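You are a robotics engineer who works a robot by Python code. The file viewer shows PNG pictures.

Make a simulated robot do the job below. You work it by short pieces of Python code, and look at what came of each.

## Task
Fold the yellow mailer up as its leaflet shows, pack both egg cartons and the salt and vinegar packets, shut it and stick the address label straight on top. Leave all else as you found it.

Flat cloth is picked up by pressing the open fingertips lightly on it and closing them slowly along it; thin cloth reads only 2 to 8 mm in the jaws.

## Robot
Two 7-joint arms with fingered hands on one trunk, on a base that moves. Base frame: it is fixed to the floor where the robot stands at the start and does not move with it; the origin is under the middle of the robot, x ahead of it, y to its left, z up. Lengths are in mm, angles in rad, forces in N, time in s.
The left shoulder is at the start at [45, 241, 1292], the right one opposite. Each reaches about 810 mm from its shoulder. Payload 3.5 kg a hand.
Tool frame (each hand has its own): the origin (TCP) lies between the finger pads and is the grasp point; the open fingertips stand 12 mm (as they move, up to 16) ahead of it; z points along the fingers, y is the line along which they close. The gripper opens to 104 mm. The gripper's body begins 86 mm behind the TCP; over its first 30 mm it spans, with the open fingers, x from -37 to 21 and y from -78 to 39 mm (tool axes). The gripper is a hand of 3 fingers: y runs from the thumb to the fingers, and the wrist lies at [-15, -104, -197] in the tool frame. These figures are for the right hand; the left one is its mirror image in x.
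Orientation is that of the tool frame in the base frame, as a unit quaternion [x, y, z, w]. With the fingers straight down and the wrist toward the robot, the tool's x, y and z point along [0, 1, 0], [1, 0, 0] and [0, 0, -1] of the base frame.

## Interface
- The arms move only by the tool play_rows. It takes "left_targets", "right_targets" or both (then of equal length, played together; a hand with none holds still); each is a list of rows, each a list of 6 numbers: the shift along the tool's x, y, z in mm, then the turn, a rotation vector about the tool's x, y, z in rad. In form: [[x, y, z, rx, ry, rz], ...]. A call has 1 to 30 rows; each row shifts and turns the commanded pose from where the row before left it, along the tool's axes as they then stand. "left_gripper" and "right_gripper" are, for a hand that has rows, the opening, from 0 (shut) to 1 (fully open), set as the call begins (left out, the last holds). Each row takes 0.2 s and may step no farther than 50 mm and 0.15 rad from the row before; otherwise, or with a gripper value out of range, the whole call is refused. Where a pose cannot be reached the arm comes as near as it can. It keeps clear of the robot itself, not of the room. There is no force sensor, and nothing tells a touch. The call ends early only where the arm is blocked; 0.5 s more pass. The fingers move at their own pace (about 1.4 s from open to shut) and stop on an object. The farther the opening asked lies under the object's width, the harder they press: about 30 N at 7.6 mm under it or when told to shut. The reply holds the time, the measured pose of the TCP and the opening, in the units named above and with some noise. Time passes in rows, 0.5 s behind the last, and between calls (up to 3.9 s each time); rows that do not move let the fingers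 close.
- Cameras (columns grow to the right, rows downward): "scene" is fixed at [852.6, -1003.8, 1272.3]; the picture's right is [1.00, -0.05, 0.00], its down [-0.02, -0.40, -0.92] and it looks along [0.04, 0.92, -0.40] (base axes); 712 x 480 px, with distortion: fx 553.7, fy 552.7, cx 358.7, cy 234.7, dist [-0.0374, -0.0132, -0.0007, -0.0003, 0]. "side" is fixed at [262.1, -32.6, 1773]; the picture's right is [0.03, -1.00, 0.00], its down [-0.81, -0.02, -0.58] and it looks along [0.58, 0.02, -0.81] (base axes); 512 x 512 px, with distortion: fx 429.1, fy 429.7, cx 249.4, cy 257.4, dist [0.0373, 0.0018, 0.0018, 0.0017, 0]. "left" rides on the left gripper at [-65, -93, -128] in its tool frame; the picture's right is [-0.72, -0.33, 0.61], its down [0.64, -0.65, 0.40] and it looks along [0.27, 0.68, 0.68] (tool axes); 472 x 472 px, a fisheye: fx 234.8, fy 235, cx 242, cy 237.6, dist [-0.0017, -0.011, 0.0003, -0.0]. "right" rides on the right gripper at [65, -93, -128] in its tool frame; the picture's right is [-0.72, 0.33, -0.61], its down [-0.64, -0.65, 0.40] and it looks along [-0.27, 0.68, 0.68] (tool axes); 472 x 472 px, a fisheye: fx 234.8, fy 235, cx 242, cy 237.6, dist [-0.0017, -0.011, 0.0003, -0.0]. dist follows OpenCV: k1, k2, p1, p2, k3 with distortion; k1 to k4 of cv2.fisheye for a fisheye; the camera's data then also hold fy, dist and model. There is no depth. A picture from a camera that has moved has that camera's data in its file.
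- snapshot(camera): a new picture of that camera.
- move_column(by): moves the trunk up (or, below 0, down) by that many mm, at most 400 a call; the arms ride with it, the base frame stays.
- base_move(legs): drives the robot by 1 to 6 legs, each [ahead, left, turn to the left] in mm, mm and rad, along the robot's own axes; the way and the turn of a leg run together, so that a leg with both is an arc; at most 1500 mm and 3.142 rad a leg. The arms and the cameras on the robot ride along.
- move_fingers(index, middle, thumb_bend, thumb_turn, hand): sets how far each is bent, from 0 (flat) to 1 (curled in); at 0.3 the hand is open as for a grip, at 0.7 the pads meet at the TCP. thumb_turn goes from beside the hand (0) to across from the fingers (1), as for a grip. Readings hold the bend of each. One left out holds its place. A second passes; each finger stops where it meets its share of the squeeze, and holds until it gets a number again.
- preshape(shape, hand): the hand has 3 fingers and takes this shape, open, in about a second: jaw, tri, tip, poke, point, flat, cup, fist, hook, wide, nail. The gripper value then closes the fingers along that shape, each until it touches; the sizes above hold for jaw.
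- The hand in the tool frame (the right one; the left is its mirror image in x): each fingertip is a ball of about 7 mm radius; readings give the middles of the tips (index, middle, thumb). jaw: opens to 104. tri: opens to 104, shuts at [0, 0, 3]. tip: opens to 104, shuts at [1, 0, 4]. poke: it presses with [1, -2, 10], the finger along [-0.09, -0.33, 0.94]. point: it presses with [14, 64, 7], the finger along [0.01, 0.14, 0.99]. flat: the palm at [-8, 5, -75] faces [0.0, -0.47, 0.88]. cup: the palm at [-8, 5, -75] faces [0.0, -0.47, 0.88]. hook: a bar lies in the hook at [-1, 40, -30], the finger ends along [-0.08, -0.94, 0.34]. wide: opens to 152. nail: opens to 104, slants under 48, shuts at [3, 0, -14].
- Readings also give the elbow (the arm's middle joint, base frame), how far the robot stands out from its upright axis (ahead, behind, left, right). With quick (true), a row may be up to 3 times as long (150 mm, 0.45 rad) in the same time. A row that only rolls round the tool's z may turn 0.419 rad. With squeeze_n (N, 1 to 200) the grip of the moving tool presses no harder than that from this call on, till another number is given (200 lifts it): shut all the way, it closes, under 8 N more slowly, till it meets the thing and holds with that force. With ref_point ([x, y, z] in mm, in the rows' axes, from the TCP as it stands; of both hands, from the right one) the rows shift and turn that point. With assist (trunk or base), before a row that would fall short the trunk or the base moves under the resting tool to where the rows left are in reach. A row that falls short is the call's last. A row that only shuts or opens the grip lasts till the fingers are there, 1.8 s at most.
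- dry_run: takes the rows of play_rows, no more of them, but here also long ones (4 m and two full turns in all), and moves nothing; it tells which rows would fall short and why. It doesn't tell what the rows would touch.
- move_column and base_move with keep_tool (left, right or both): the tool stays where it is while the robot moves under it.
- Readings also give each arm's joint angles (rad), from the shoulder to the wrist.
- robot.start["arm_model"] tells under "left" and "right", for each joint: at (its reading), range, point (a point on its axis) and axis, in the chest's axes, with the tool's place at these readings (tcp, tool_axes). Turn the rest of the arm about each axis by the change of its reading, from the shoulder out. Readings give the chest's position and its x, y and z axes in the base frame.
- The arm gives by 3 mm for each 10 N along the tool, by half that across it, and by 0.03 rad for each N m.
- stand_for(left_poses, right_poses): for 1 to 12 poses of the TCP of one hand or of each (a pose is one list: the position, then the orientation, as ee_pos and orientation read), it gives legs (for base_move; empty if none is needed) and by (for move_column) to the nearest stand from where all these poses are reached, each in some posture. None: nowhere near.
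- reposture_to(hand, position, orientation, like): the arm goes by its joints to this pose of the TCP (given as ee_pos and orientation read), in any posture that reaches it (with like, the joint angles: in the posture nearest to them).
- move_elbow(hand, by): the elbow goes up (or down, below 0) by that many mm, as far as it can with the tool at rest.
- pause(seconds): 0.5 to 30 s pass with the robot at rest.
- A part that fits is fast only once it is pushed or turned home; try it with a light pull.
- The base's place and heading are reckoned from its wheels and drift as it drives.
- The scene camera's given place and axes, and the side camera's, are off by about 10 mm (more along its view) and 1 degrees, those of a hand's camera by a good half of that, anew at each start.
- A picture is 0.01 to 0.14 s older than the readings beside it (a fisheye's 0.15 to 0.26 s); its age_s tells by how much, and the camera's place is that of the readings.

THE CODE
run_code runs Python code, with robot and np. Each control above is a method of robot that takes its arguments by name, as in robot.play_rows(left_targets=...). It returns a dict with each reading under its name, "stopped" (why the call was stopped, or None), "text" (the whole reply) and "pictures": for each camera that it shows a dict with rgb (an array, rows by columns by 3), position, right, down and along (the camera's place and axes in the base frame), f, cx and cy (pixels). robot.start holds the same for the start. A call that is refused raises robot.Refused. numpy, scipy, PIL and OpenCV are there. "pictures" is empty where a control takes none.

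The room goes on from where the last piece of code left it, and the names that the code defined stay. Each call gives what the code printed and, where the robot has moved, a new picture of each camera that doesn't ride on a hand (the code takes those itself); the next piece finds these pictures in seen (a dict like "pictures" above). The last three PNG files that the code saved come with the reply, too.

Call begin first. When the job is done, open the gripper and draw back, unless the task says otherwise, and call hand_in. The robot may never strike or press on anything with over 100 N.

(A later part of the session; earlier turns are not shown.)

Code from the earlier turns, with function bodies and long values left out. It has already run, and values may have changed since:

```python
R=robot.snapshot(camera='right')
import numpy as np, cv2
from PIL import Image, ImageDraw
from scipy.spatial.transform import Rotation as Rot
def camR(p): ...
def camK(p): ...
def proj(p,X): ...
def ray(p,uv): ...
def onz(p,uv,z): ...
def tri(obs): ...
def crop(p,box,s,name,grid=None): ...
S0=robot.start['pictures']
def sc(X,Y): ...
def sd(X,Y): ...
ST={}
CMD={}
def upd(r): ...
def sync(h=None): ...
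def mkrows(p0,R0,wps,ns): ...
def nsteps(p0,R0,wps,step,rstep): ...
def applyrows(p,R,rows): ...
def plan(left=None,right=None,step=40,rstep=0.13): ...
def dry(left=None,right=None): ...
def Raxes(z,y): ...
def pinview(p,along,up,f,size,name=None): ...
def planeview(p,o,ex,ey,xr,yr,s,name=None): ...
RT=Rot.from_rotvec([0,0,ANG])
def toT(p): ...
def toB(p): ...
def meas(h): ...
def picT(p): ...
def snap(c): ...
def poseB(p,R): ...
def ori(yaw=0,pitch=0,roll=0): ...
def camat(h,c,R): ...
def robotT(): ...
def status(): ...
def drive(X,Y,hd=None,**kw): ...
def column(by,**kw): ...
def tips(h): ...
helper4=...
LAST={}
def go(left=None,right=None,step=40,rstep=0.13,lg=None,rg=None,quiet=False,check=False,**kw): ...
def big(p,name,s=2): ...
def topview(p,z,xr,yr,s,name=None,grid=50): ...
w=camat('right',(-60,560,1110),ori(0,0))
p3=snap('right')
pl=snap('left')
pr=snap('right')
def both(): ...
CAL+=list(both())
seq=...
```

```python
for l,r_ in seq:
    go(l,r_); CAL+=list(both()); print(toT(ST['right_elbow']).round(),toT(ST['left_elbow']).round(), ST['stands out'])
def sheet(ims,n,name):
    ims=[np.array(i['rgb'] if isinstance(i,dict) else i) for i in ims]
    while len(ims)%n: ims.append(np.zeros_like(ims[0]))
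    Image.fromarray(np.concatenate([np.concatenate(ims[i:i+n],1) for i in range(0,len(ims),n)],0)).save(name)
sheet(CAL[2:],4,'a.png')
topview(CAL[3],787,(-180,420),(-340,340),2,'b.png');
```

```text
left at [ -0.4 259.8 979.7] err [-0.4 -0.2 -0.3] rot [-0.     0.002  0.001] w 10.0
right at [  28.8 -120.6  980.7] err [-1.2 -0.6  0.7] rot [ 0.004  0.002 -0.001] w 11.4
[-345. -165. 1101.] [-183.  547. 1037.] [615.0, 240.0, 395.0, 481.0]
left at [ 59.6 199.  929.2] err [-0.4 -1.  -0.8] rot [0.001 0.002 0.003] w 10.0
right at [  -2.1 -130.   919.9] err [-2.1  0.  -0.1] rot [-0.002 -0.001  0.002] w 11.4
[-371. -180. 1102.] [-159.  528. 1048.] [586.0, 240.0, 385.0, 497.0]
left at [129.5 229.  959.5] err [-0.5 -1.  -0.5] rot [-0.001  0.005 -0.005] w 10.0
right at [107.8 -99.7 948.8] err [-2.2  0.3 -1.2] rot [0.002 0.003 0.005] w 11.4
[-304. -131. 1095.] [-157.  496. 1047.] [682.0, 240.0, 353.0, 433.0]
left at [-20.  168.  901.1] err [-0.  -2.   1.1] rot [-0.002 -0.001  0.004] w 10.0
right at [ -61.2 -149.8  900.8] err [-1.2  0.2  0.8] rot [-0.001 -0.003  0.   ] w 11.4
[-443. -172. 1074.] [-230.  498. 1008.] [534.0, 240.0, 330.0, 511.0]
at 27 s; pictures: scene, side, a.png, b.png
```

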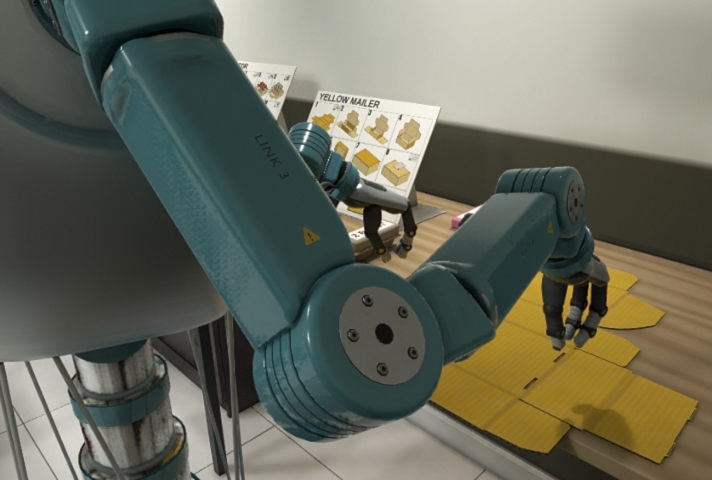

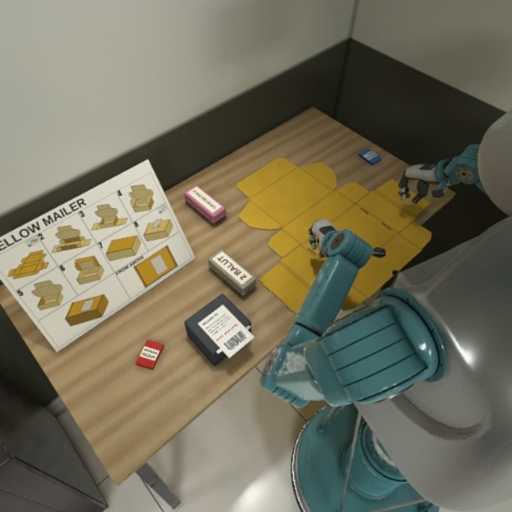

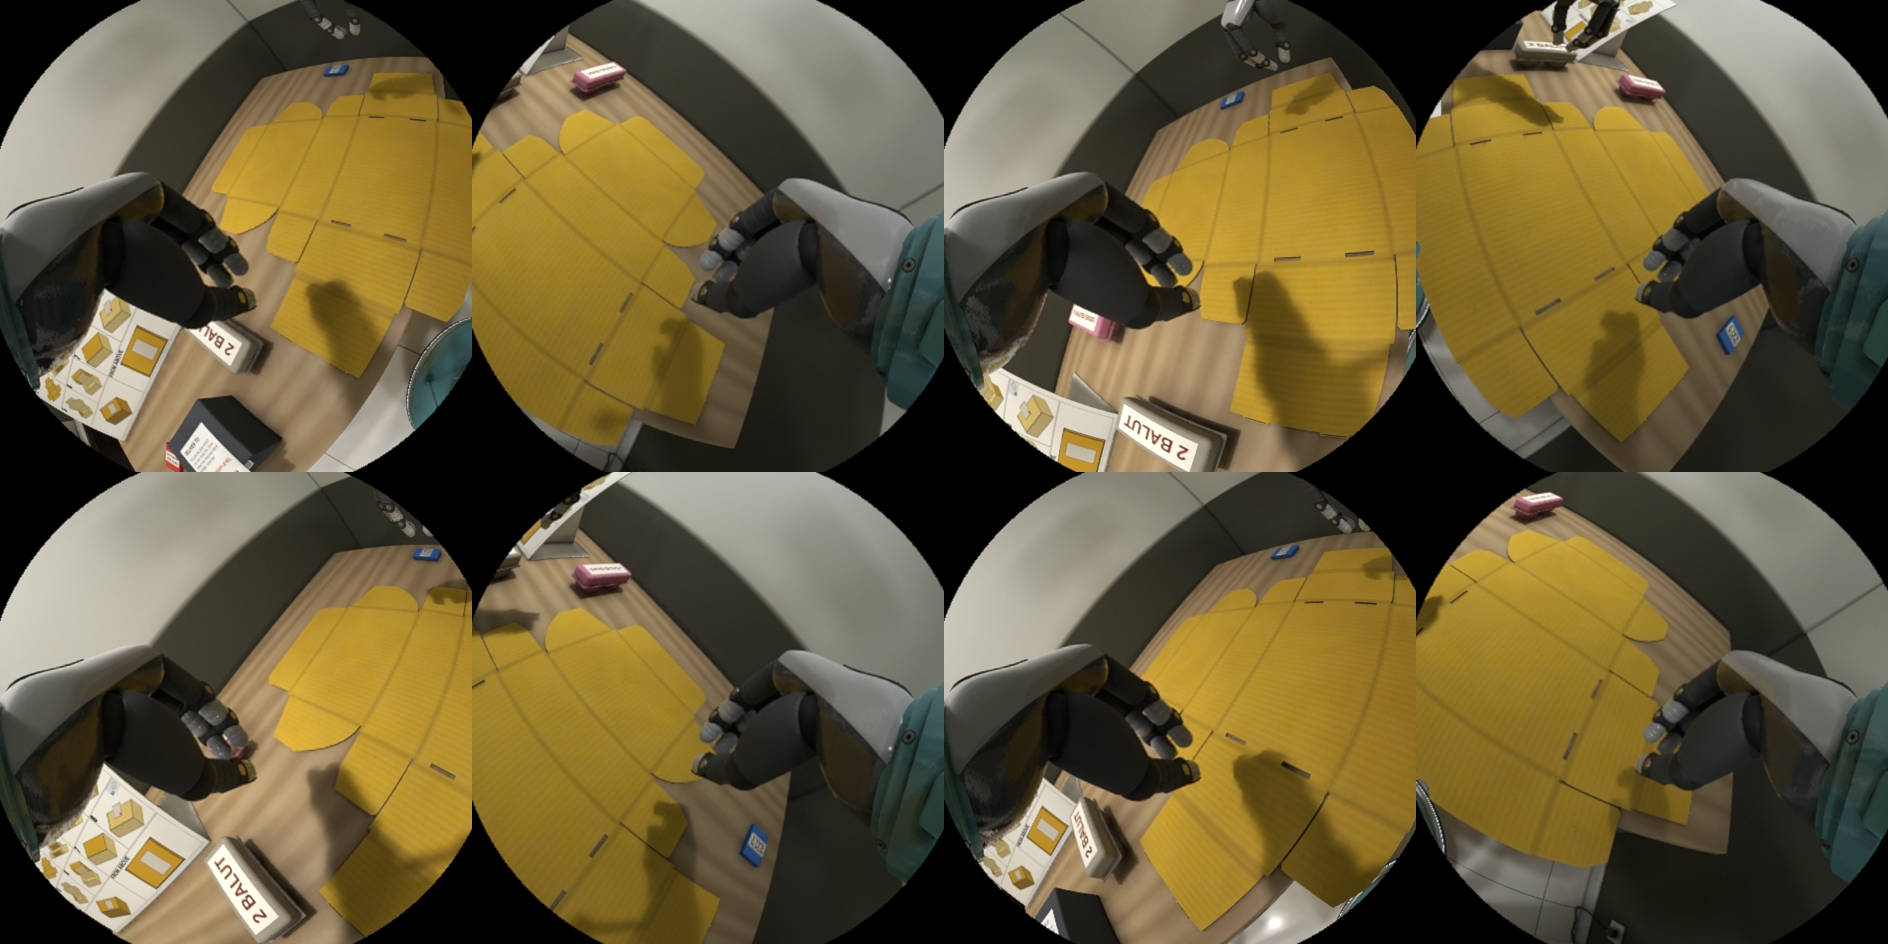

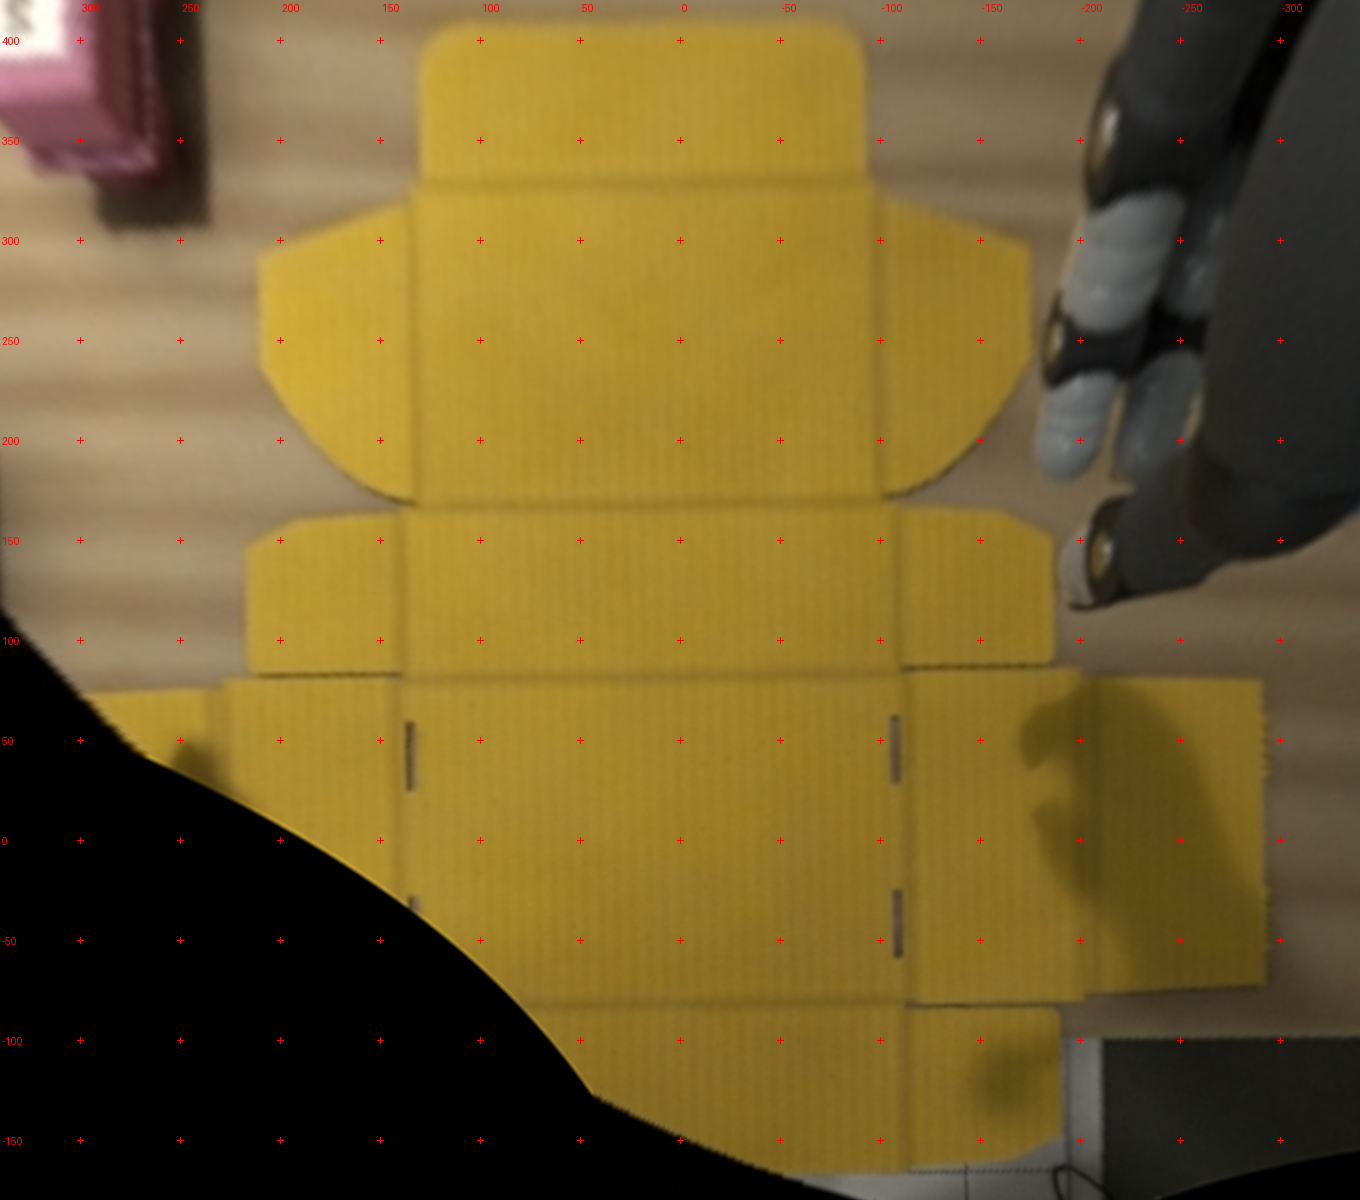

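```python
from scipy.optimize import least_squares
fx=[picT(S0['scene']),picT(S0['side'])]; fx[0]['cam']='scene'; fx[1]['cam']='side'
ALL=CAL+fx
COR={c:np.zeros(6) for c in ('left','right','scene','side')}
def corr(p,c=None):
    c=COR[p['cam']] if c is None else c
    if 'raw' in p: p=p['raw']
    M=camR(p); q=dict(p); q['raw']=p
    q['position']=p['position']+M.T@c[:3]
    M2=(M.T@Rot.from_rotvec(c[3:]/1000).as_matrix()).T
    q['right'],q['down'],q['along']=M2
    return q
F=np.array([(42,135),(-45,134),(45,-108),(-42,-108),(80,-291),(-72,-293),(74,318),(-80,316),(292,211),(297,-175),(168,135),(171,-103),(325,135),(328,-98),(82,215),(87,-186),(-82,-190),(-86,212),(-80,-203),(-84,228),(405,125),(407,-88),(150,216),(153,-187),(-150,-190),(-153,212),(-160,12)],float)
def yel(rgb):
    a=rgb.astype(np.float32)+3
    return np.clip((a[...,0]-a[...,2])/(a[...,0]+a[...,2]),0.2,0.7)*np.clip(a[...,0]/70,0,1)
def patch(p,f,z,h,s=2):
    im=planeview(p,[f[0],f[1],z],[0,-1,0],[-1,0,0],(-h,h),(-h,h),s)
    return im
def valid(p,f,z):
    uv=proj(p,[f[0],f[1],z])[0]
    H,W=p['rgb'].shape[:2]
    if not(8<uv[0]<W-8 and 8<uv[1]<H-8): return False
    if p['model']=='fisheye' and np.hypot(uv[0]-242,uv[1]-237)>245: return False
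    im=patch(p,f,z,14)
    return (im[...,0].astype(int)-im[...,2]>45).mean()>0.12
def match(z,srch):
    obs=[]
    ps=[corr(p) for p in ALL]
    for j,f in enumerate(F):
        idx=[i for i,p in enumerate(ps) if valid(p,f,z)]
        best=None
        for ref in idx:
            if ps[ref]['model']!='fisheye': continue
            T=yel(patch(ps[ref],f,z,22 if j<4 else 16)); o=[]
            if T.std()<0.02: continue
            for i in idx:
                I=yel(patch(ps[i],f,z,(22 if j<4 else 16)+srch))
                m=cv2.matchTemplate(I,T,cv2.TM_CCOEFF_NORMED); _,mx,_,(u,v)=cv2.minMaxLoc(m)
                if mx>(0.7 if j<4 else 0.9) and 0<u<m.shape[1]-1 and 0<v<m.shape[0]-1:
                    du=(m[v,u-1]-m[v,u+1])/(2*(m[v,u-1]-2*mx+m[v,u+1])); dv=(m[v-1,u]-m[v+1,u])/(2*(m[v-1,u]-2*mx+m[v+1,u]))
                    X=[f[0]-((v+dv)/2-srch),f[1]-((u+du)/2-srch),z]
                    o.append((i,j,proj(ps[i],X)[0],mx))
            sc_=sum(a[3] for a in o)
            if best is None or sc_>best[0]: best=(sc_,o)
        if best and len(best[1])>=2: obs+=best[1]
    return obs
names=['left','right','scene','side']
zb=787.
for it,srch in enumerate((22,8,5)):
    obs=match(zb,srch)
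    def res(x):
        C={n:x[6*k:6*k+6] for k,n in enumerate(names)}; z=x[24]; FF=x[25:].reshape(-1,2)
        ps=[corr(p,C[p['cam']]) for p in ALL]
        r=[proj(ps[i],[*FF[j],z])[0]-uv for i,j,uv,_ in obs]
        pr=[C[n]/np.array([5,5,5,8,8,8] if n in('left','right') else [12,12,15,17,17,17])*0.4 for n in names]
        return np.concatenate([np.ravel(r),np.ravel(pr),(FF-F).ravel()*0.001])
    x0=np.concatenate([COR[n] for n in names]+[[zb],F.ravel()])
    s=least_squares(res,x0,loss='soft_l1',f_scale=0.5)
    for k,n in enumerate(names): COR[n]=s.x[6*k:6*k+6]
    zb=s.x[24]; F=s.x[25:].reshape(-1,2)
    rr=np.linalg.norm(s.fun[:2*len(obs)].reshape(-1,2),axis=1)
    print(len(obs),'z',zb,'med',np.median(rr),'90%',np.percentile(rr,90)); print(COR)
print(F.round(1))
print([sum(1 for o in obs if o[0]==i) for i in range(len(ALL))])
```

```text
192 z 801.753366505999 med 0.48071690332457684 90% 1.1061808477415682
{'left': array([ 6.592,  1.339,  7.19 , -0.902, 10.079, -7.866]), 'right': array([ 1.028,  2.185, -7.414, -8.18 ,  2.498,  2.628]), 'scene': array([  1.663,  10.772,  -6.681,  22.922, -21.96 ,   0.015]), 'side': array([  1.565,   2.74 , -10.975,   8.971,  -1.875,   4.145])}
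227 z 803.1293719406239 med 0.4544563093396906 90% 1.1702718068578386
{'left': array([ 5.795, -0.181,  7.105, -2.899, 11.069, -7.805]), 'right': array([ 2.156,  1.946, -7.802, -7.289,  1.71 ,  2.933]), 'scene': array([  1.121,   8.958,  -5.907,  22.043, -21.28 ,  -0.496]), 'side': array([ -1.159,   3.331, -10.894,  10.001,   0.106,   3.434])}
225 z 803.0095495448417 med 0.40546554272313406 90% 1.0135350183978706
{'left': array([ 5.855, -0.443,  7.227, -3.194, 11.097, -7.579]), 'right': array([ 2.105,  2.154, -7.556, -7.12 ,  1.792,  3.315]), 'scene': array([  0.138,   8.602,  -5.491,  21.54 , -20.258,  -0.944]), 'side': array([ -1.358,   2.291, -10.707,   9.213,   0.351,   3.029])}
[[  32.9  129.3]
 [ -52.1  138.3]
 [  32.4  -86. ]
 [ -46.8  -87.8]
 [  60.3 -278.8]
 [ -79.6 -286.3]
 [  54.2  306.4]
 [ -76.5  310.4]
 [ 273.1  194.5]
 [ 277.7 -156.5]
 [ 151.1  131.8]
 [ 155.9 -106.5]
 [ 294.1  135.5]
 [ 302.1  -95.7]
 [  66.3  210.8]
 [  74.2 -184.3]
 [ -94.2 -180.2]
 [ -91.4  211.2]
 [ -91.7 -192.7]
 [ -82.4  225.1]
 [ 380.4  114. ]
 [ 377.   -84.5]
 [ 131.8  210.5]
 [ 141.7 -166.9]
 [-156.4 -171.7]
 [-151.7  199.6]
 [-172.1   14.3]]
[15, 22, 24, 20, 21, 17, 13, 12, 16, 18, 21, 26]
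at 27 s; pictures: none, as the robot has not moved
```

```python
def mosaic(ps,z,xr,yr,s):
    acc=0;wt=0
    xs=np.arange(-xr[1],-xr[0],1/s); ys=np.arange(-yr[1],-yr[0],1/s)
    u,v=np.meshgrid(ys,xs); X=np.stack([-v.ravel(),-u.ravel(),np.full(u.size,z)],1)
    for p in ps:
        im=planeview(p,[0,0,z],[0,-1,0],[-1,0,0],(-yr[1],-yr[0]),(-xr[1],-xr[0]),s).astype(float)
        d=np.linalg.norm(X-p['position'],axis=1).reshape(u.shape)
        ok=((im[...,0]-im[...,2])>25).astype(np.uint8)
        ok=cv2.erode(cv2.morphologyEx(ok,cv2.MORPH_CLOSE,np.ones((15,15))),np.ones((21,21)))
        w=cv2.GaussianBlur(ok.astype(float),(0,0),4)*(300/d)**6+1e-7
        acc=acc+im*w[...,None]; wt=wt+w
    return (acc/wt[...,None]).astype(np.uint8)
m=mosaic([corr(p) for p in CAL],803,(-190,410),(-320,340),2)
im=Image.fromarray(m); d=ImageDraw.Draw(im)
for x in range(-150,410,50):
    d.text((2,(410-x)*2-5),str(x),fill=(255,0,0))
    for y in range(-300,340,50):
        U,V=(340-y)*2,(410-x)*2; d.line([U-3,V,U+3,V],fill=(255,0,0)); d.line([U,V-3,U,V+3],fill=(255,0,0))
        if x==-150: d.text((U,2),str(y),fill=(255,0,0))
im.save('a.png')
def overlay(p,pts,box,s,rad=None,name=None,lines=None):
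    im=crop(p,box,s,None); d=ImageDraw.Draw(im)
    for X in pts:
        uv=proj(p,X)[0]; U,V=(uv[0]+.5-box[0])*s,(uv[1]+.5-box[1])*s
        r=3 if rad is None else rad/np.linalg.norm(X-p['position'])*p['f']*s
        d.ellipse([U-r,V-r,U+r,V+r],outline=(255,0,0))
    for L_ in (lines or []):
        L_=np.array(L_,float); pts_=np.concatenate([np.linspace(a,b,10) for a,b in zip(L_[:-1],L_[1:])])
        uv=proj(p,pts_); d.line([tuple(((q+.5-np.array(box[:2]))*s)) for q in uv],fill=(0,0,255))
    if name: im.save(name)
    return im
a=overlay(corr(CAL[-2]),tips('left'),(180,200,300,340),5,7); b=overlay(corr(CAL[-1]),tips('right'),(180,200,300,340),5,7)
sheet([a,b],2,'b.png')
```

```text
at 27 s; pictures: a.png, b.png
```

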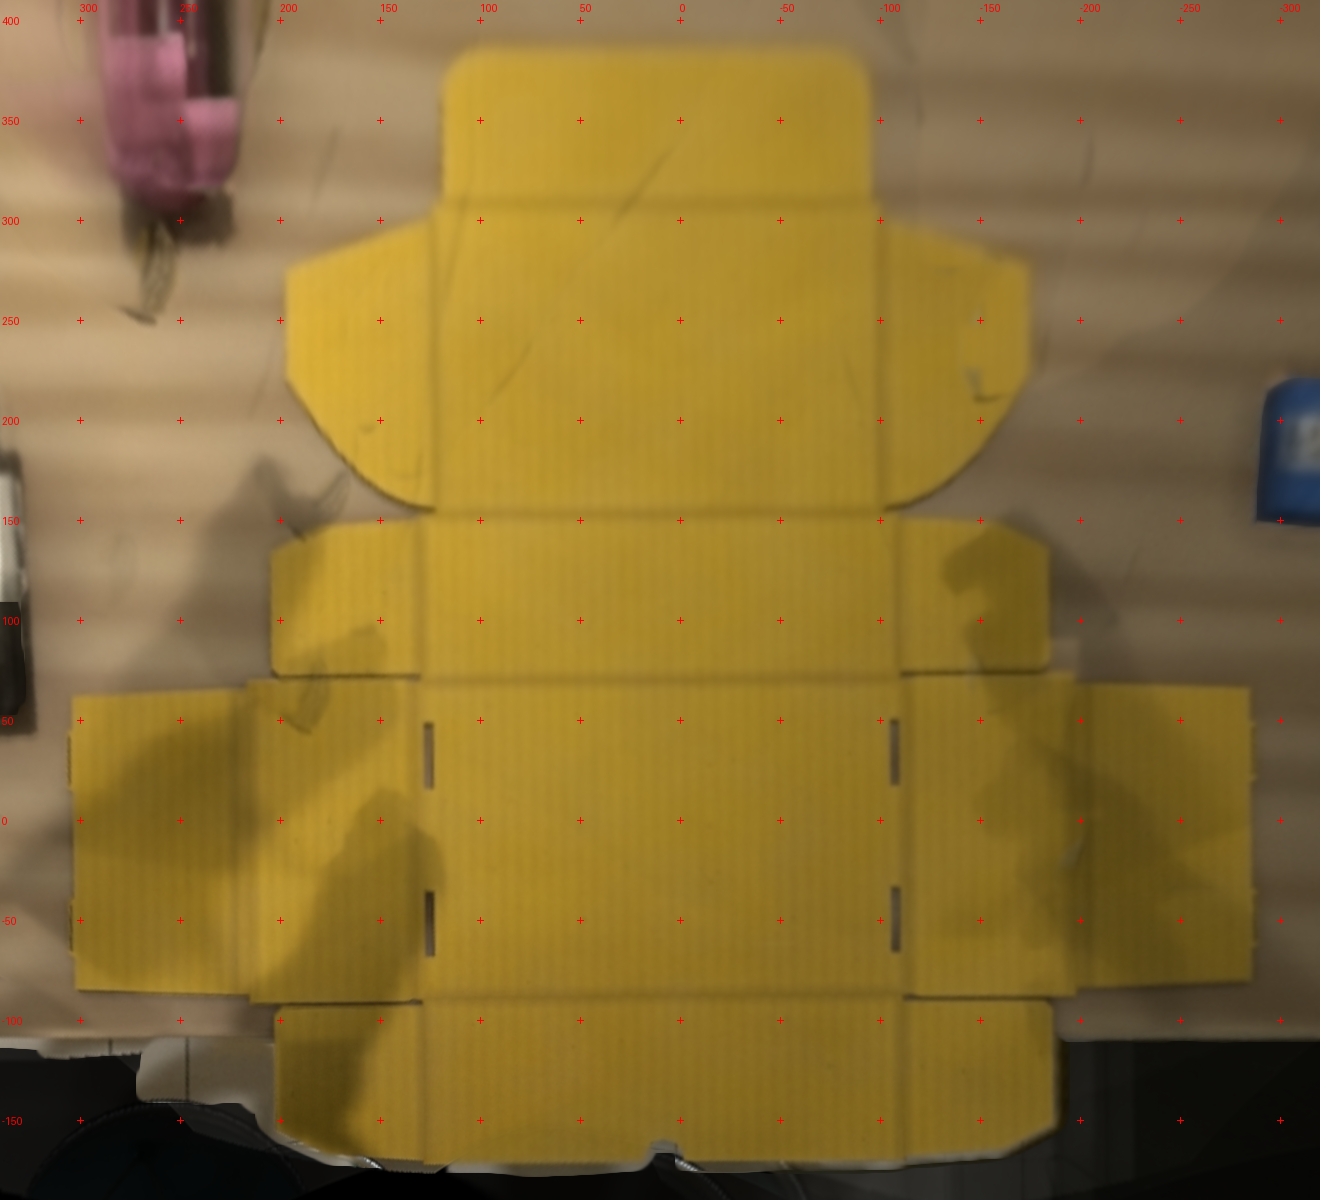

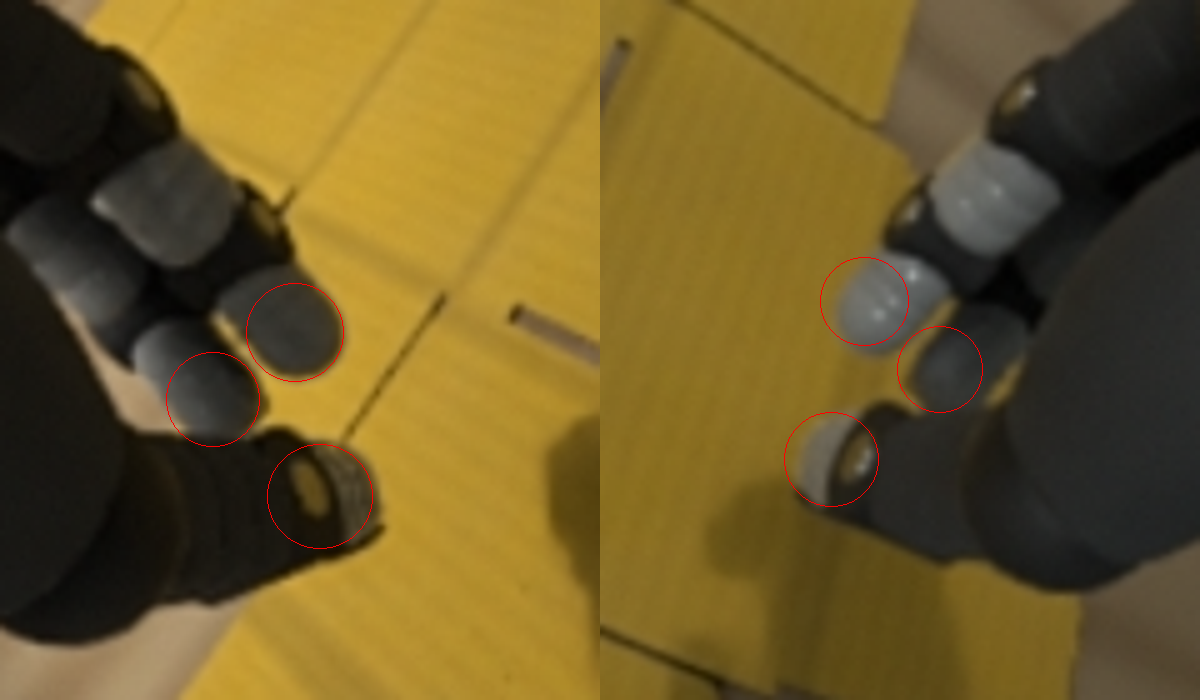

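```python
_snap0=snap
def snap(c): return corr(_snap0(c))
go(left=(np.array([60,260,1000.]),ori(-50,15)),right=(np.array([40,-60,1000.]),ori(0,0)),check=True)
SH={}
def shape(h,s):
    r=upd(robot.preshape(shape=s,hand=h)); return r
def sideview(p,h,s=2.2):
    P_,R_=meas(h)
    return planeview(p,P_,R_.apply([0,-1,0]),R_.apply([0,0,1]),(-130,130),(-190,30),s)
ims=[]
for s,g in [('jaw',1),('jaw',0),('point',None),('poke',None),('flat',None),('hook',None),('nail',0.4),('nail',0.0),('fist',None)]:
    shape('right',s)
    if g is not None: upd(robot.play_rows(right_targets=[[0]*6],right_gripper=g))
    upd(robot.pause(seconds=0.6))
    p=snap('left'); ims.append(sideview(p,'right',2)); 
    print(s,g,ST['right_bend'],ST['right_fingertips'],ST['right_width'])
sheet(ims,3,'a.png'); big(p,'l.png')
```

```text
left at [ 60.8 259.5 999.5] err [ 0.8 -0.5 -0.5] rot [-0.001  0.001  0.002] w 10.0
right at [ 38.1 -60.4 999.7] err [-1.9 -0.4 -0.3] rot [ 0.002  0.001 -0.001] w 11.4
jaw 1 [0.31, 0.3, 0.34, 0.97] [[5.9, 57.7, 3.0], [-11.3, 58.9, 3.8], [-0.1, -60.0, 0.4]] 97.1
jaw 0 [0.46, 0.71, 0.73, 1.0] [[5.9, 38.6, 4.4], [-10.8, 3.4, 3.7], [-0.2, -5.2, 2.9]] 12.3
point None [0.29, 1.0, 0.99, 0.87] [[13.1, 63.5, 0.1], [-10.1, -6.6, -57.8], [17.7, 31.8, -27.4]] 96.0
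poke None [0.71, 0.93, 1.0, 1.0] [[1.5, 0.6, 3.1], [-9.2, -3.7, -46.6], [6.1, -2.5, -40.8]] 0.0
flat None [0.02, 0.0, 0.7, 0.0] [[11.5, 93.5, -20.0], [-11.1, 106.3, -20.8], [39.1, 56.9, -47.0]] 0.0
hook None [0.59, 0.52, 0.77, 0.13] [[7.9, 33.4, -15.5], [-9.9, 36.7, -9.8], [49.3, 48.3, -41.6]] 39.9
nail 0.4 [0.63, 0.93, 0.41, 1.0] [[0.6, 28.1, -14.1], [-9.2, -3.9, -47.1], [1.0, -28.9, -14.8]] 41.8
nail 0.0 [0.76, 0.93, 0.45, 1.0] [[4.4, 4.0, -13.9], [-9.2, -3.9, -47.1], [1.6, -25.8, -15.1]] 15.8
fist None [1.0, 1.0, 0.85, 0.84] [[6.2, -5.6, -56.8], [-8.5, -6.3, -57.1], [19.6, 17.8, -19.2]] 0.0
at 61 s; pictures: scene, side, a.png, l.png
```

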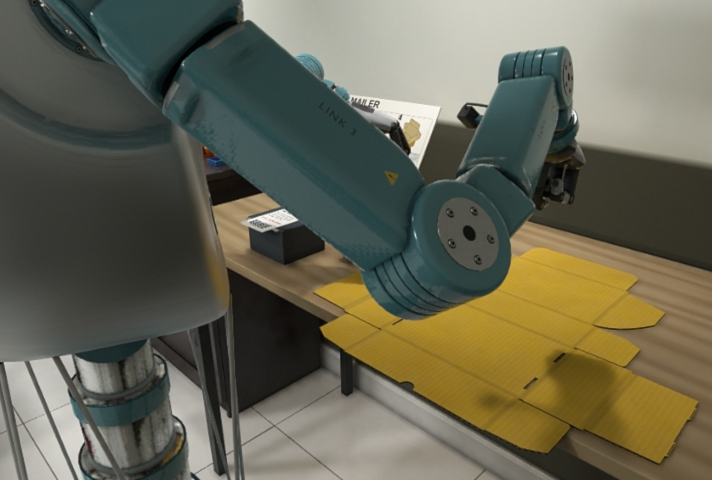

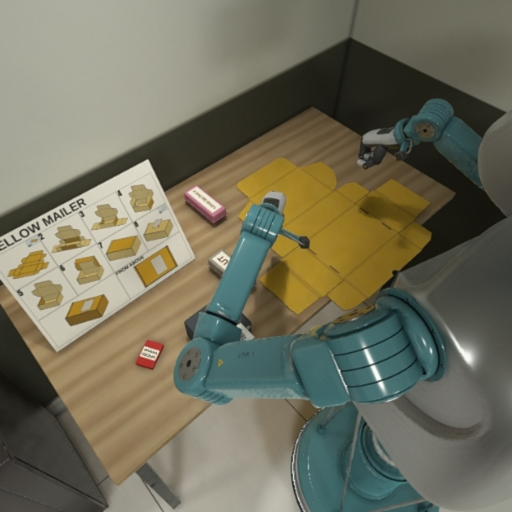

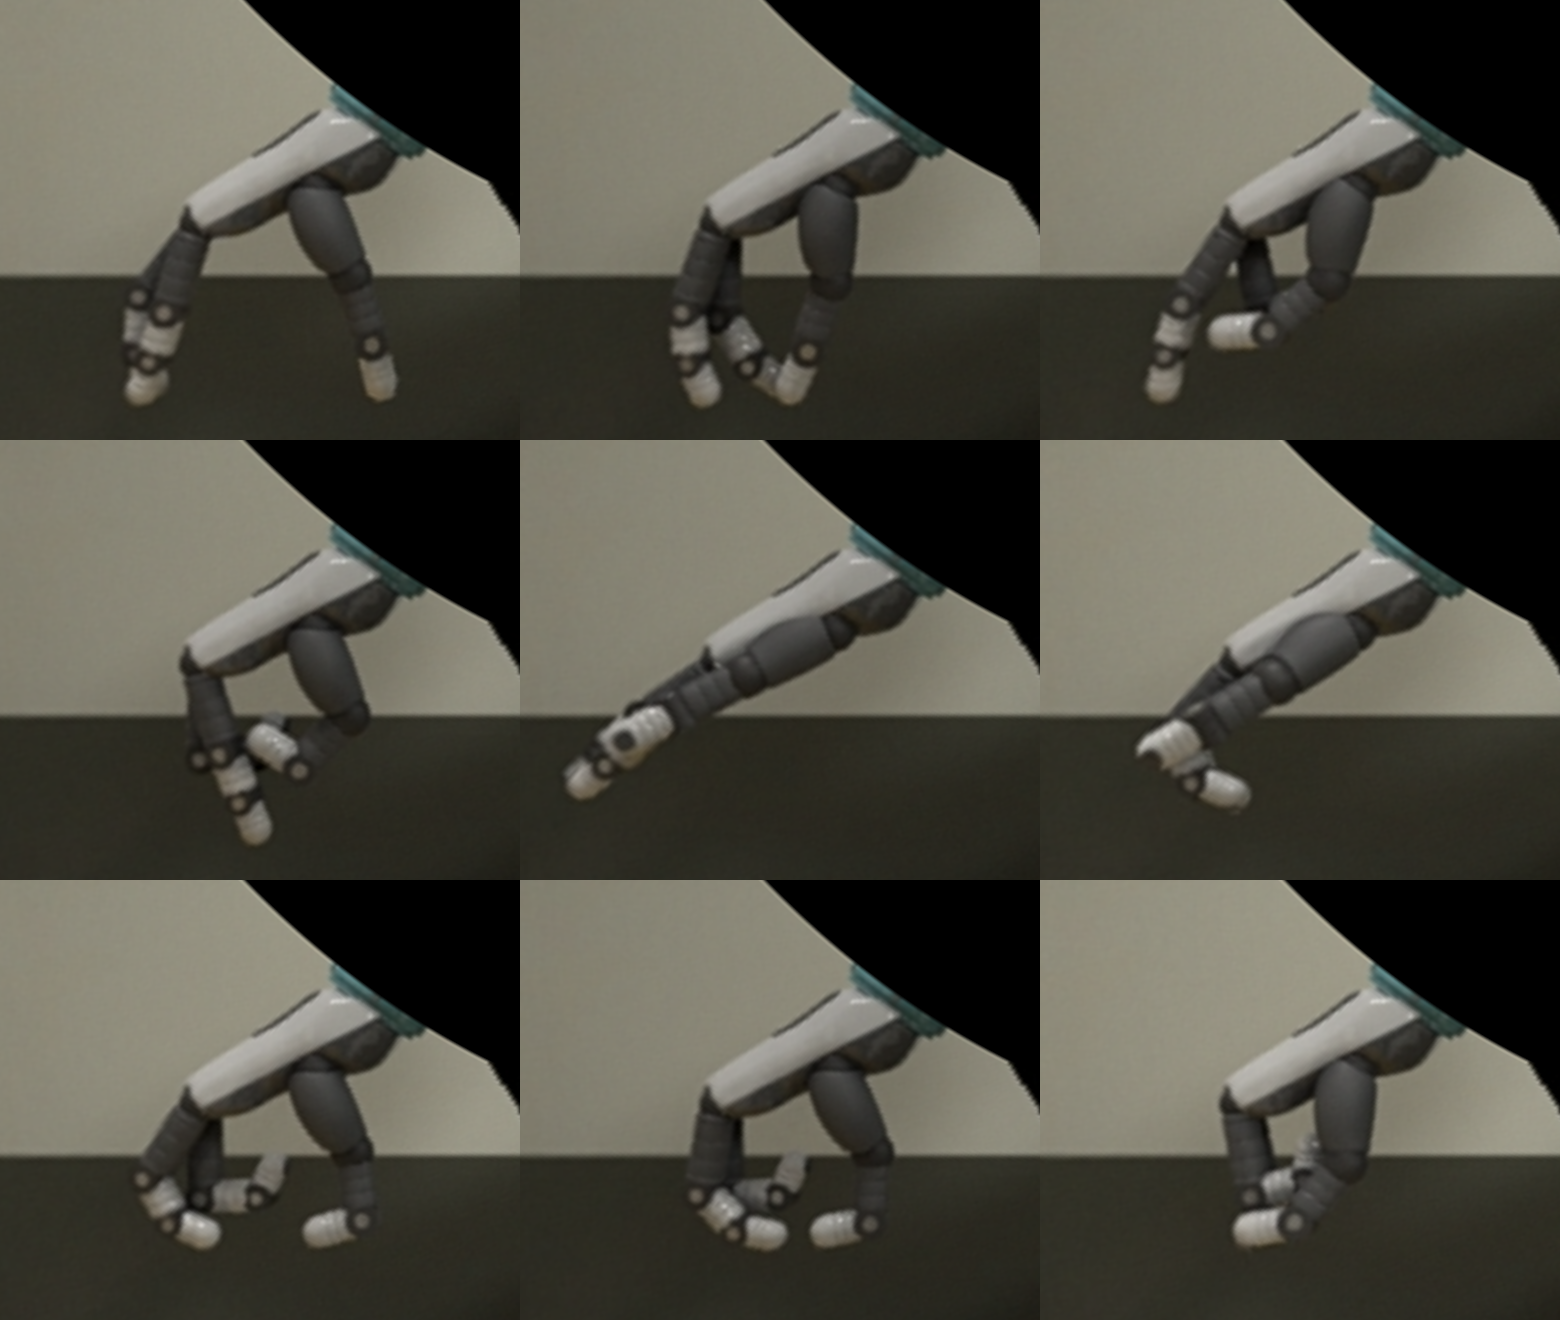

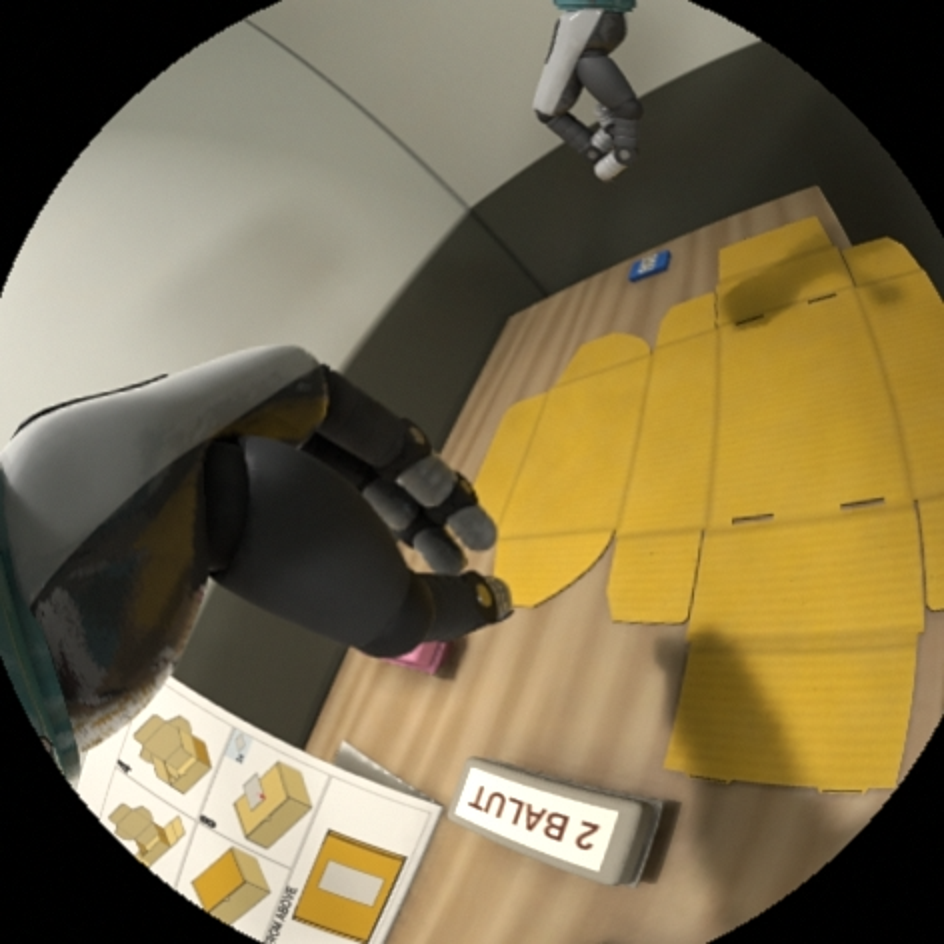

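```python
helper5 = r'''
AM=robot.start['arm_model']
def fk(h,q):
    m=AM[h]; R=np.eye(3); t=np.zeros(3); pts=[]; axs=[]
    for a,p,ax,qq in zip(m['at'],m['point'],m['axis'],q):
        p=np.array(p); ax=np.array(ax)/np.linalg.norm(ax)
        pts.append(R@p+t); axs.append(R@ax)
        Ri=cv2.Rodrigues(ax*(qq-a))[0]
        t=R@(p-Ri@p)+t; R=R@Ri
    return R@np.array(m['tcp'])+t, R@np.array(m['tool_axes']).T, np.array(pts), np.array(axs)
def chest():
    return toT(ST['chest position']), RT.inv().as_matrix()@np.array(ST['chest axes']).T
def chest_at(X,Y,hd,z):
    Rz=Rot.from_euler('z',hd,degrees=True)
    return np.array([X,Y,0])+Rz.apply([24,0,z]), (Rz*Rot.from_euler('y',0.0683)).as_matrix()
def ik(h,p,R,q0,ch=None,it=60):
    c,C=ch or chest(); pt=C.T@(np.array(p)-c); Rt=C.T@R.as_matrix()
    lim=np.array(AM[h]['range']); q=np.array(q0,float); mid=lim.mean(1); hw=(lim[:,1]-lim[:,0])/2
    for i in range(it):
        P,M,pts,axs=fk(h,q)
        e=np.concatenate([(pt-P)/300,Rot.from_matrix(Rt@M.T).as_rotvec()])
        J=np.concatenate([np.cross(axs,P-pts).T/300,axs.T])
        Ji=J.T@np.linalg.inv(J@J.T+1e-3*np.eye(6))
        g=-((q-mid)/hw)**7*0.3
        dq=Ji@e+(np.eye(7)-np.linalg.pinv(J)@J)@g*(i<it-15)
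        dq*=min(1,0.3/(np.abs(dq).max()+1e-9))
        q=np.clip(q+dq,lim[:,0]+0.02,lim[:,1]-0.02)
    P,M,pts,axs=fk(h,q)
    return q,np.linalg.norm(pt-P)+300*Rot.from_matrix(Rt@M.T).magnitude(),pts@C.T+c
def iks(h,wps,ch=None,q0=None,show=True):
    q=np.array(ST[h+'_joint angles'] if q0 is None else q0); out=[]
    for p,R in wps:
        q,e,pts=ik(h,p,R,q,ch); out.append((q,e,pts))
        if show: print(h,np.round(p),'err',round(e,1),'q',q.round(2),'elb',pts[3].round(),'wr',pts[5].round())
    return out
'''
open('helper5.py','w').write(helper5); exec(helper5)
for h in ('left','right'):
    c,C=chest(); P_,M,pts,_=fk(h,ST[h+'_joint angles']); print(C@P_+c,meas(h)[0],C@pts[3]+c,toT(ST[h+'_elbow']))
def grip(h,g,n=1,**kw):
    r=upd(robot.play_rows(**{h+'_targets':[[0]*6]*n,h+'_gripper':g},**kw)); return r
def fing(h): print(h,ST[h+'_shape'],ST[h+'_bend'],ST[h+'_fingertips'],ST[h+'_width'])
shape('right','jaw'); fing('right')
upd(robot.pause(seconds=1)); fing('right')
r=grip('right',0,10); fing('right'); print(r['text'][:100])
shape('right','nail'); upd(robot.pause(seconds=1)); fing('right')
for g in (0.7,0.45,0.3,0.15,0):
    grip('right',g,6); fing('right')
p=snap('right'); crop(p,(180,200,300,340),6,'a.png')
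```

```text
[ 59.832 258.498 999.151] [ 60.564 259.376 999.2  ] [-155.474  619.993 1084.343] [-152.038  619.659 1084.7  ]
[  36.927  -61.355 1000.155] [ 37.778 -60.661 999.9  ] [-319.299 -139.179 1090.49 ] [-316.233 -138.824 1089.9  ]
right jaw [0.34, 0.34, 0.33, 0.96] [[5.4, 52.8, 5.2], [-10.4, 54.0, 5.5], [1.8, -55.4, 3.2]] 96.3
right jaw [0.31, 0.3, 0.33, 0.97] [[5.6, 57.5, 1.8], [-11.4, 58.6, 3.6], [-0.4, -59.3, 1.2]] 98.3
right jaw [0.71, 0.71, 0.73, 1.0] [[5.8, 0.9, 2.2], [-10.9, 2.0, 3.5], [-1.7, 0.4, 1.5]] 0.1
time_s: 69.5
left_ee_pos: [926.4, -70.0, 999.3]
left_orientation: [0.742, 0.658, 0.086, 0.098]
left_
right nail [0.3, 0.93, 0.33, 0.98] [[-0.7, 57.9, 3.2], [-8.8, -3.7, -47.5], [-0.2, -59.4, 2.0]] 99.1
right nail [0.42, 0.93, 0.43, 1.0] [[0.0, 43.5, 3.2], [-8.8, -3.7, -47.5], [0.1, -43.0, 3.0]] 71.5
right nail [0.61, 0.93, 0.39, 1.0] [[1.1, 29.4, -13.7], [-8.8, -3.7, -47.5], [0.8, -31.1, -13.9]] 46.4
right nail [0.7, 0.93, 0.5, 1.0] [[1.4, 22.4, -14.8], [-8.8, -3.7, -47.5], [2.2, -22.8, -15.3]] 32.2
right nail [0.73, 0.93, 0.5, 1.0] [[3.4, 15.6, -13.9], [-8.8, -3.7, -47.5], [2.3, -16.3, -15.4]] 16.3
right nail [0.77, 1.0, 0.99, 1.0] [[4.6, 2.8, -14.0], [-9.1, -2.8, -58.9], [1.9, -6.9, -16.0]] 0.0
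at 84 s; pictures: scene, side, a.png
```

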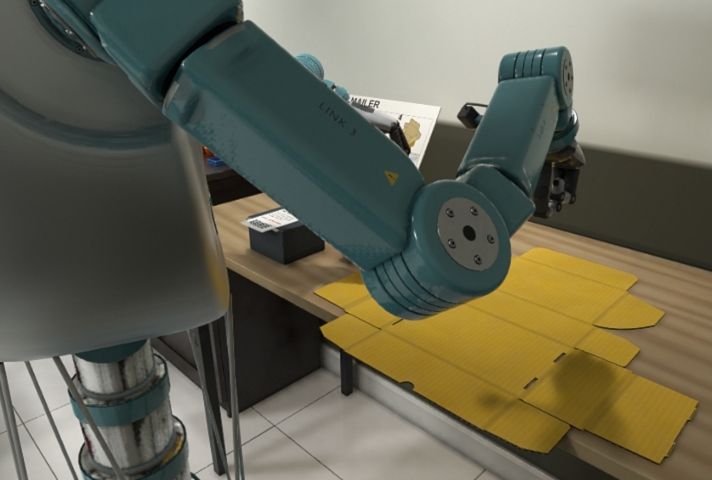

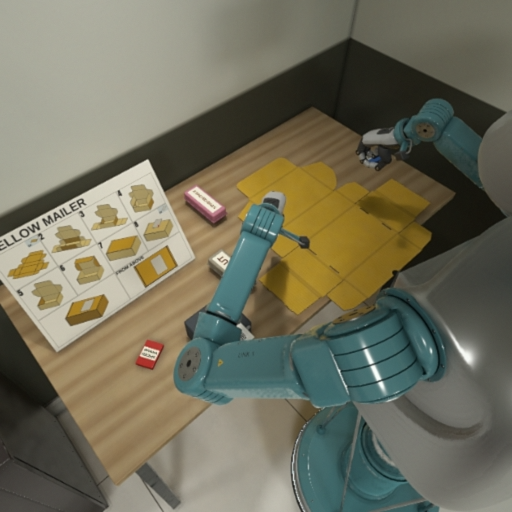

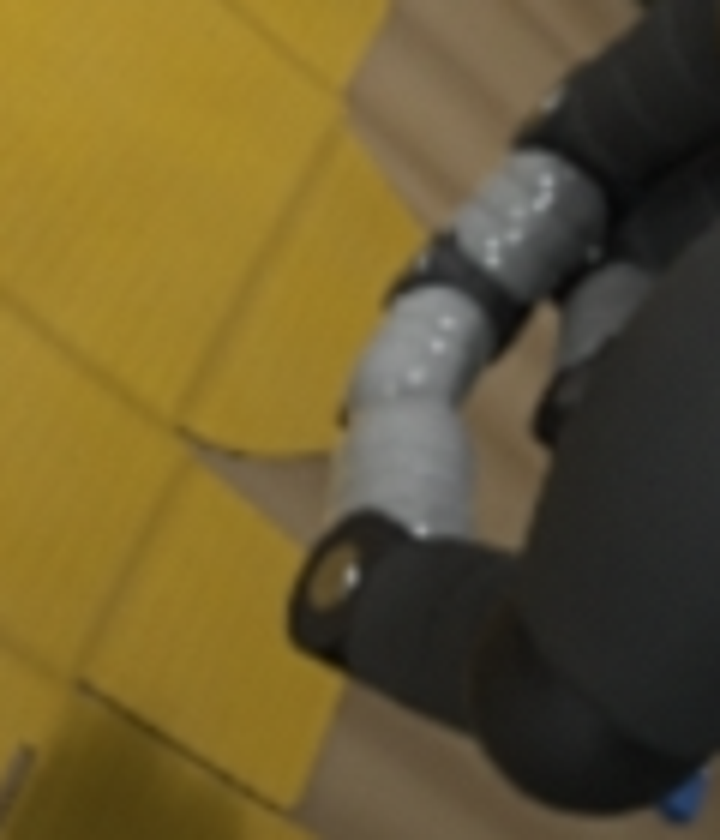

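```python
def at(tp,wp,R): return (np.array(wp,float)-R.apply(tp),R)
shape('left','poke'); shape('right','flat'); upd(robot.pause(seconds=1.5)); fing('left'); fing('right')
POKE={'left':np.array([-1.5,0.6,3.1]),'right':np.array([1.5,0.6,3.1])}
FLATM={'right':np.array([-11.1,106.3,-20.8]),'left':np.array([11.1,106.3,-20.8])}
def fw(th,r=62,off=8.5,Y=-40):
    t=np.radians(th); return np.array([-88-r*np.cos(t)-off*np.sin(t),Y,802+r*np.sin(t)-off*np.cos(t)])
wl=[at(POKE['left'],(35,70,z),ori(-70,10)) for z in (900,810)]
iks('left',wl)
wr=[at(FLATM['right'],(-210,-60,900),ori(-10,15)),at(FLATM['right'],(-205,-60,780),ori(-10,25)),at(FLATM['right'],(-150,-40,780),ori(-10,25))]+[at(FLATM['right'],fw(t),ori(-10,25-t*0.3)) for t in (0,45,90,130)]
iks('right',wr);
```

```text
left poke [0.71, 0.93, 1.0, 1.0] [[-1.9, 0.5, 3.0], [8.6, -3.5, -47.0], [-6.3, -3.3, -41.2]] 0.0
right flat [0.01, 0.0, 0.71, 0.0] [[11.7, 96.2, -25.3], [-11.6, 106.8, -18.7], [40.9, 56.9, -46.4]] 95.9
left [ 36.  72. 903.] err 0.0 q [ 0.87  0.14 -1.1   1.28  0.78 -0.78 -0.04] elb [-117.  458. 1091.] wr [   3.  206. 1079.]
left [ 36.  72. 813.] err 0.0 q [ 0.84  0.05 -1.22  0.93  0.94 -0.49 -0.24] elb [-132.  432. 1082.] wr [  3. 206. 989.]
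right [-304.  -32.  852.] err 0.0 q [-0.95  0.7  -0.17  2.33 -0.69 -0.54  1.17] elb [-690. -103. 1145.] wr [-456.  -21. 1016.]
right [-289.  -34.  716.] err 0.0 q [-0.67 -0.    0.17  1.61 -0.85  0.32  0.83] elb [-640.   77. 1049.] wr [-467.  -18.  851.]
right [-234.  -14.  716.] err 0.0 q [-0.56  0.02  0.04  1.6  -0.76  0.16  0.74] elb [-615.   67. 1032.] wr [-412.    2.  851.]
right [-234.  -14.  730.] err 0.0 q [-0.59  0.06 -0.    1.67 -0.69  0.1   0.71] elb [-625.   58. 1037.] wr [-412.    2.  864.]
right [-234.  -12.  798.] err 0.0 q [-0.53  0.61 -0.4   2.12 -0.46 -0.67  0.95] elb [-623.  -92. 1068.] wr [-377.   -2.  971.]
right [-200.  -10.  847.] err 0.0 q [-0.17  0.74 -0.54  2.27  0.03 -1.17  0.8 ] elb [-543. -144. 1061.] wr [-299.   -9. 1048.]
right [-159.  -10.  860.] err 0.0 q [ 0.25  0.74 -0.72  2.13  0.38 -1.41  0.81] elb [-451. -165. 1065.] wr [-215.  -16. 1077.]
at 88 s; pictures: scene, side
```

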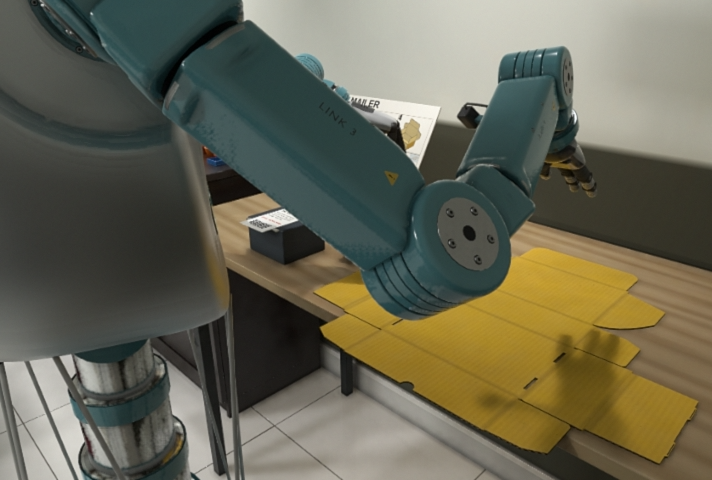

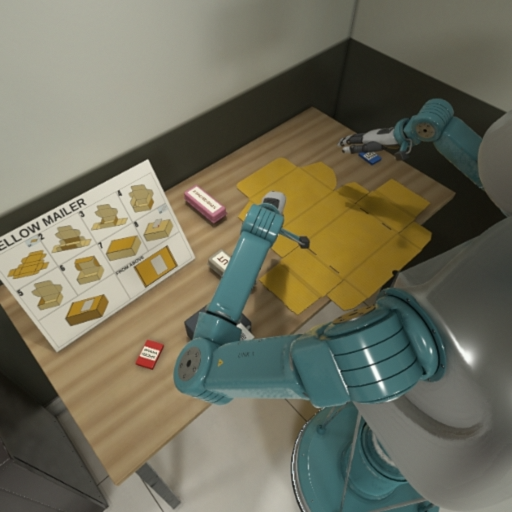

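```python
p0=picT(R['pictures']['right']); p0['cam']='right'; p0=corr(p0)
print(onz(p0,[(208,370)],0))
im=planeview(p0,[0,20,0],[-1,0,0],[0,0,-1],(300,1500),(-1400,0),0.6)
im=Image.fromarray(im); d=ImageDraw.Draw(im)
for x in range(300,1500,100): d.text(((x-300)*.6,2),str(-x),fill=(255,0,0))
for z in range(0,1400,100): d.text((2,(1400-z)*.6-5),str(z),fill=(255,0,0))
im.save('a.png')
for yaw in (20,40):
    wr=[at(FLATM['right'],(-200,-80,900),ori(yaw,10)),at(FLATM['right'],(-195,-70,780),ori(yaw,25)),at(FLATM['right'],(-150,-40,780),ori(yaw,25))]+[at(FLATM['right'],fw(t),ori(yaw-t*0.15,25-t*0.3)) for t in (0,45,90,130)]
    iks('right',wr);
```

```text
[[-616.392   17.574    0.   ]]
right [-299. -104.  861.] err 0.0 q [-1.04  1.02  0.24  2.15  1.3  -0.25 -0.64] elb [-649. -186. 1200.] wr [-422. -165. 1037.]
right [-281.  -90.  716.] err 0.0 q [-0.16  0.99 -0.97  1.38  0.72  0.6  -0.04] elb [-550. -190. 1108.] wr [-443. -165.  851.]
right [-236.  -60.  716.] err 0.0 q [-0.09  0.92 -0.95  1.42  0.75  0.46 -0.1 ] elb [-536. -179. 1090.] wr [-398. -135.  851.]
right [-236.  -60.  730.] err 0.0 q [-0.12  0.95 -0.92  1.49  0.8   0.43 -0.14] elb [-541. -186. 1099.] wr [-398. -135.  864.]
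right [-238.  -52.  798.] err 0.0 q [-0.58  0.59 -0.04  2.01  0.8  -0.47 -0.46] elb [-632.  -92. 1075.] wr [-372.  -99.  971.]
right [-204.  -41.  847.] err 0.0 q [-0.35  0.44 -0.05  2.21  0.43 -1.12 -0.09] elb [-579.  -66. 1031.] wr [-299.  -67. 1048.]
right [-163.  -30.  860.] err 0.0 q [ 0.04  0.55 -0.35  2.11  0.41 -1.45  0.29] elb [-483. -115. 1030.] wr [-216.  -45. 1077.]
right [-285. -136.  861.] err 0.0 q [-0.61  0.71  0.39  1.91  1.6  -1.05 -1.3 ] elb [-631. -133. 1104.] wr [-380. -236. 1037.]
right [-269. -118.  716.] err 0.0 q [-0.2   0.4   0.31  1.09  1.72 -1.26 -2.05] elb [-541.  -74. 1020.] wr [-396. -244.  851.]
right [-224.  -88.  716.] err 0.0 q [-0.14  0.33  0.26  1.14  1.64 -1.19 -1.96] elb [-521.  -59. 1010.] wr [-351. -214.  851.]
right [-224.  -88.  730.] err 0.0 q [-0.18  0.34  0.27  1.23  1.63 -1.19 -1.91] elb [-531.  -59. 1012.] wr [-351. -214.  864.]
right [-228.  -86.  798.] err 0.0 q [-0.38  0.43  0.22  1.81  1.28 -1.01 -1.23] elb [-588.  -67. 1035.] wr [-338. -176.  971.]
right [-197.  -78.  847.] err 0.0 q [-0.25  0.56  0.04  2.05  0.86 -1.15 -0.56] elb [-556. -108. 1041.] wr [-278. -135. 1048.]
right [-160.  -67.  860.] err 0.0 q [ 0.1   0.71 -0.34  2.    0.72 -1.32 -0.09] elb [-478. -157. 1058.] wr [-205. -100. 1077.]
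at 88 s; pictures: a.png
```

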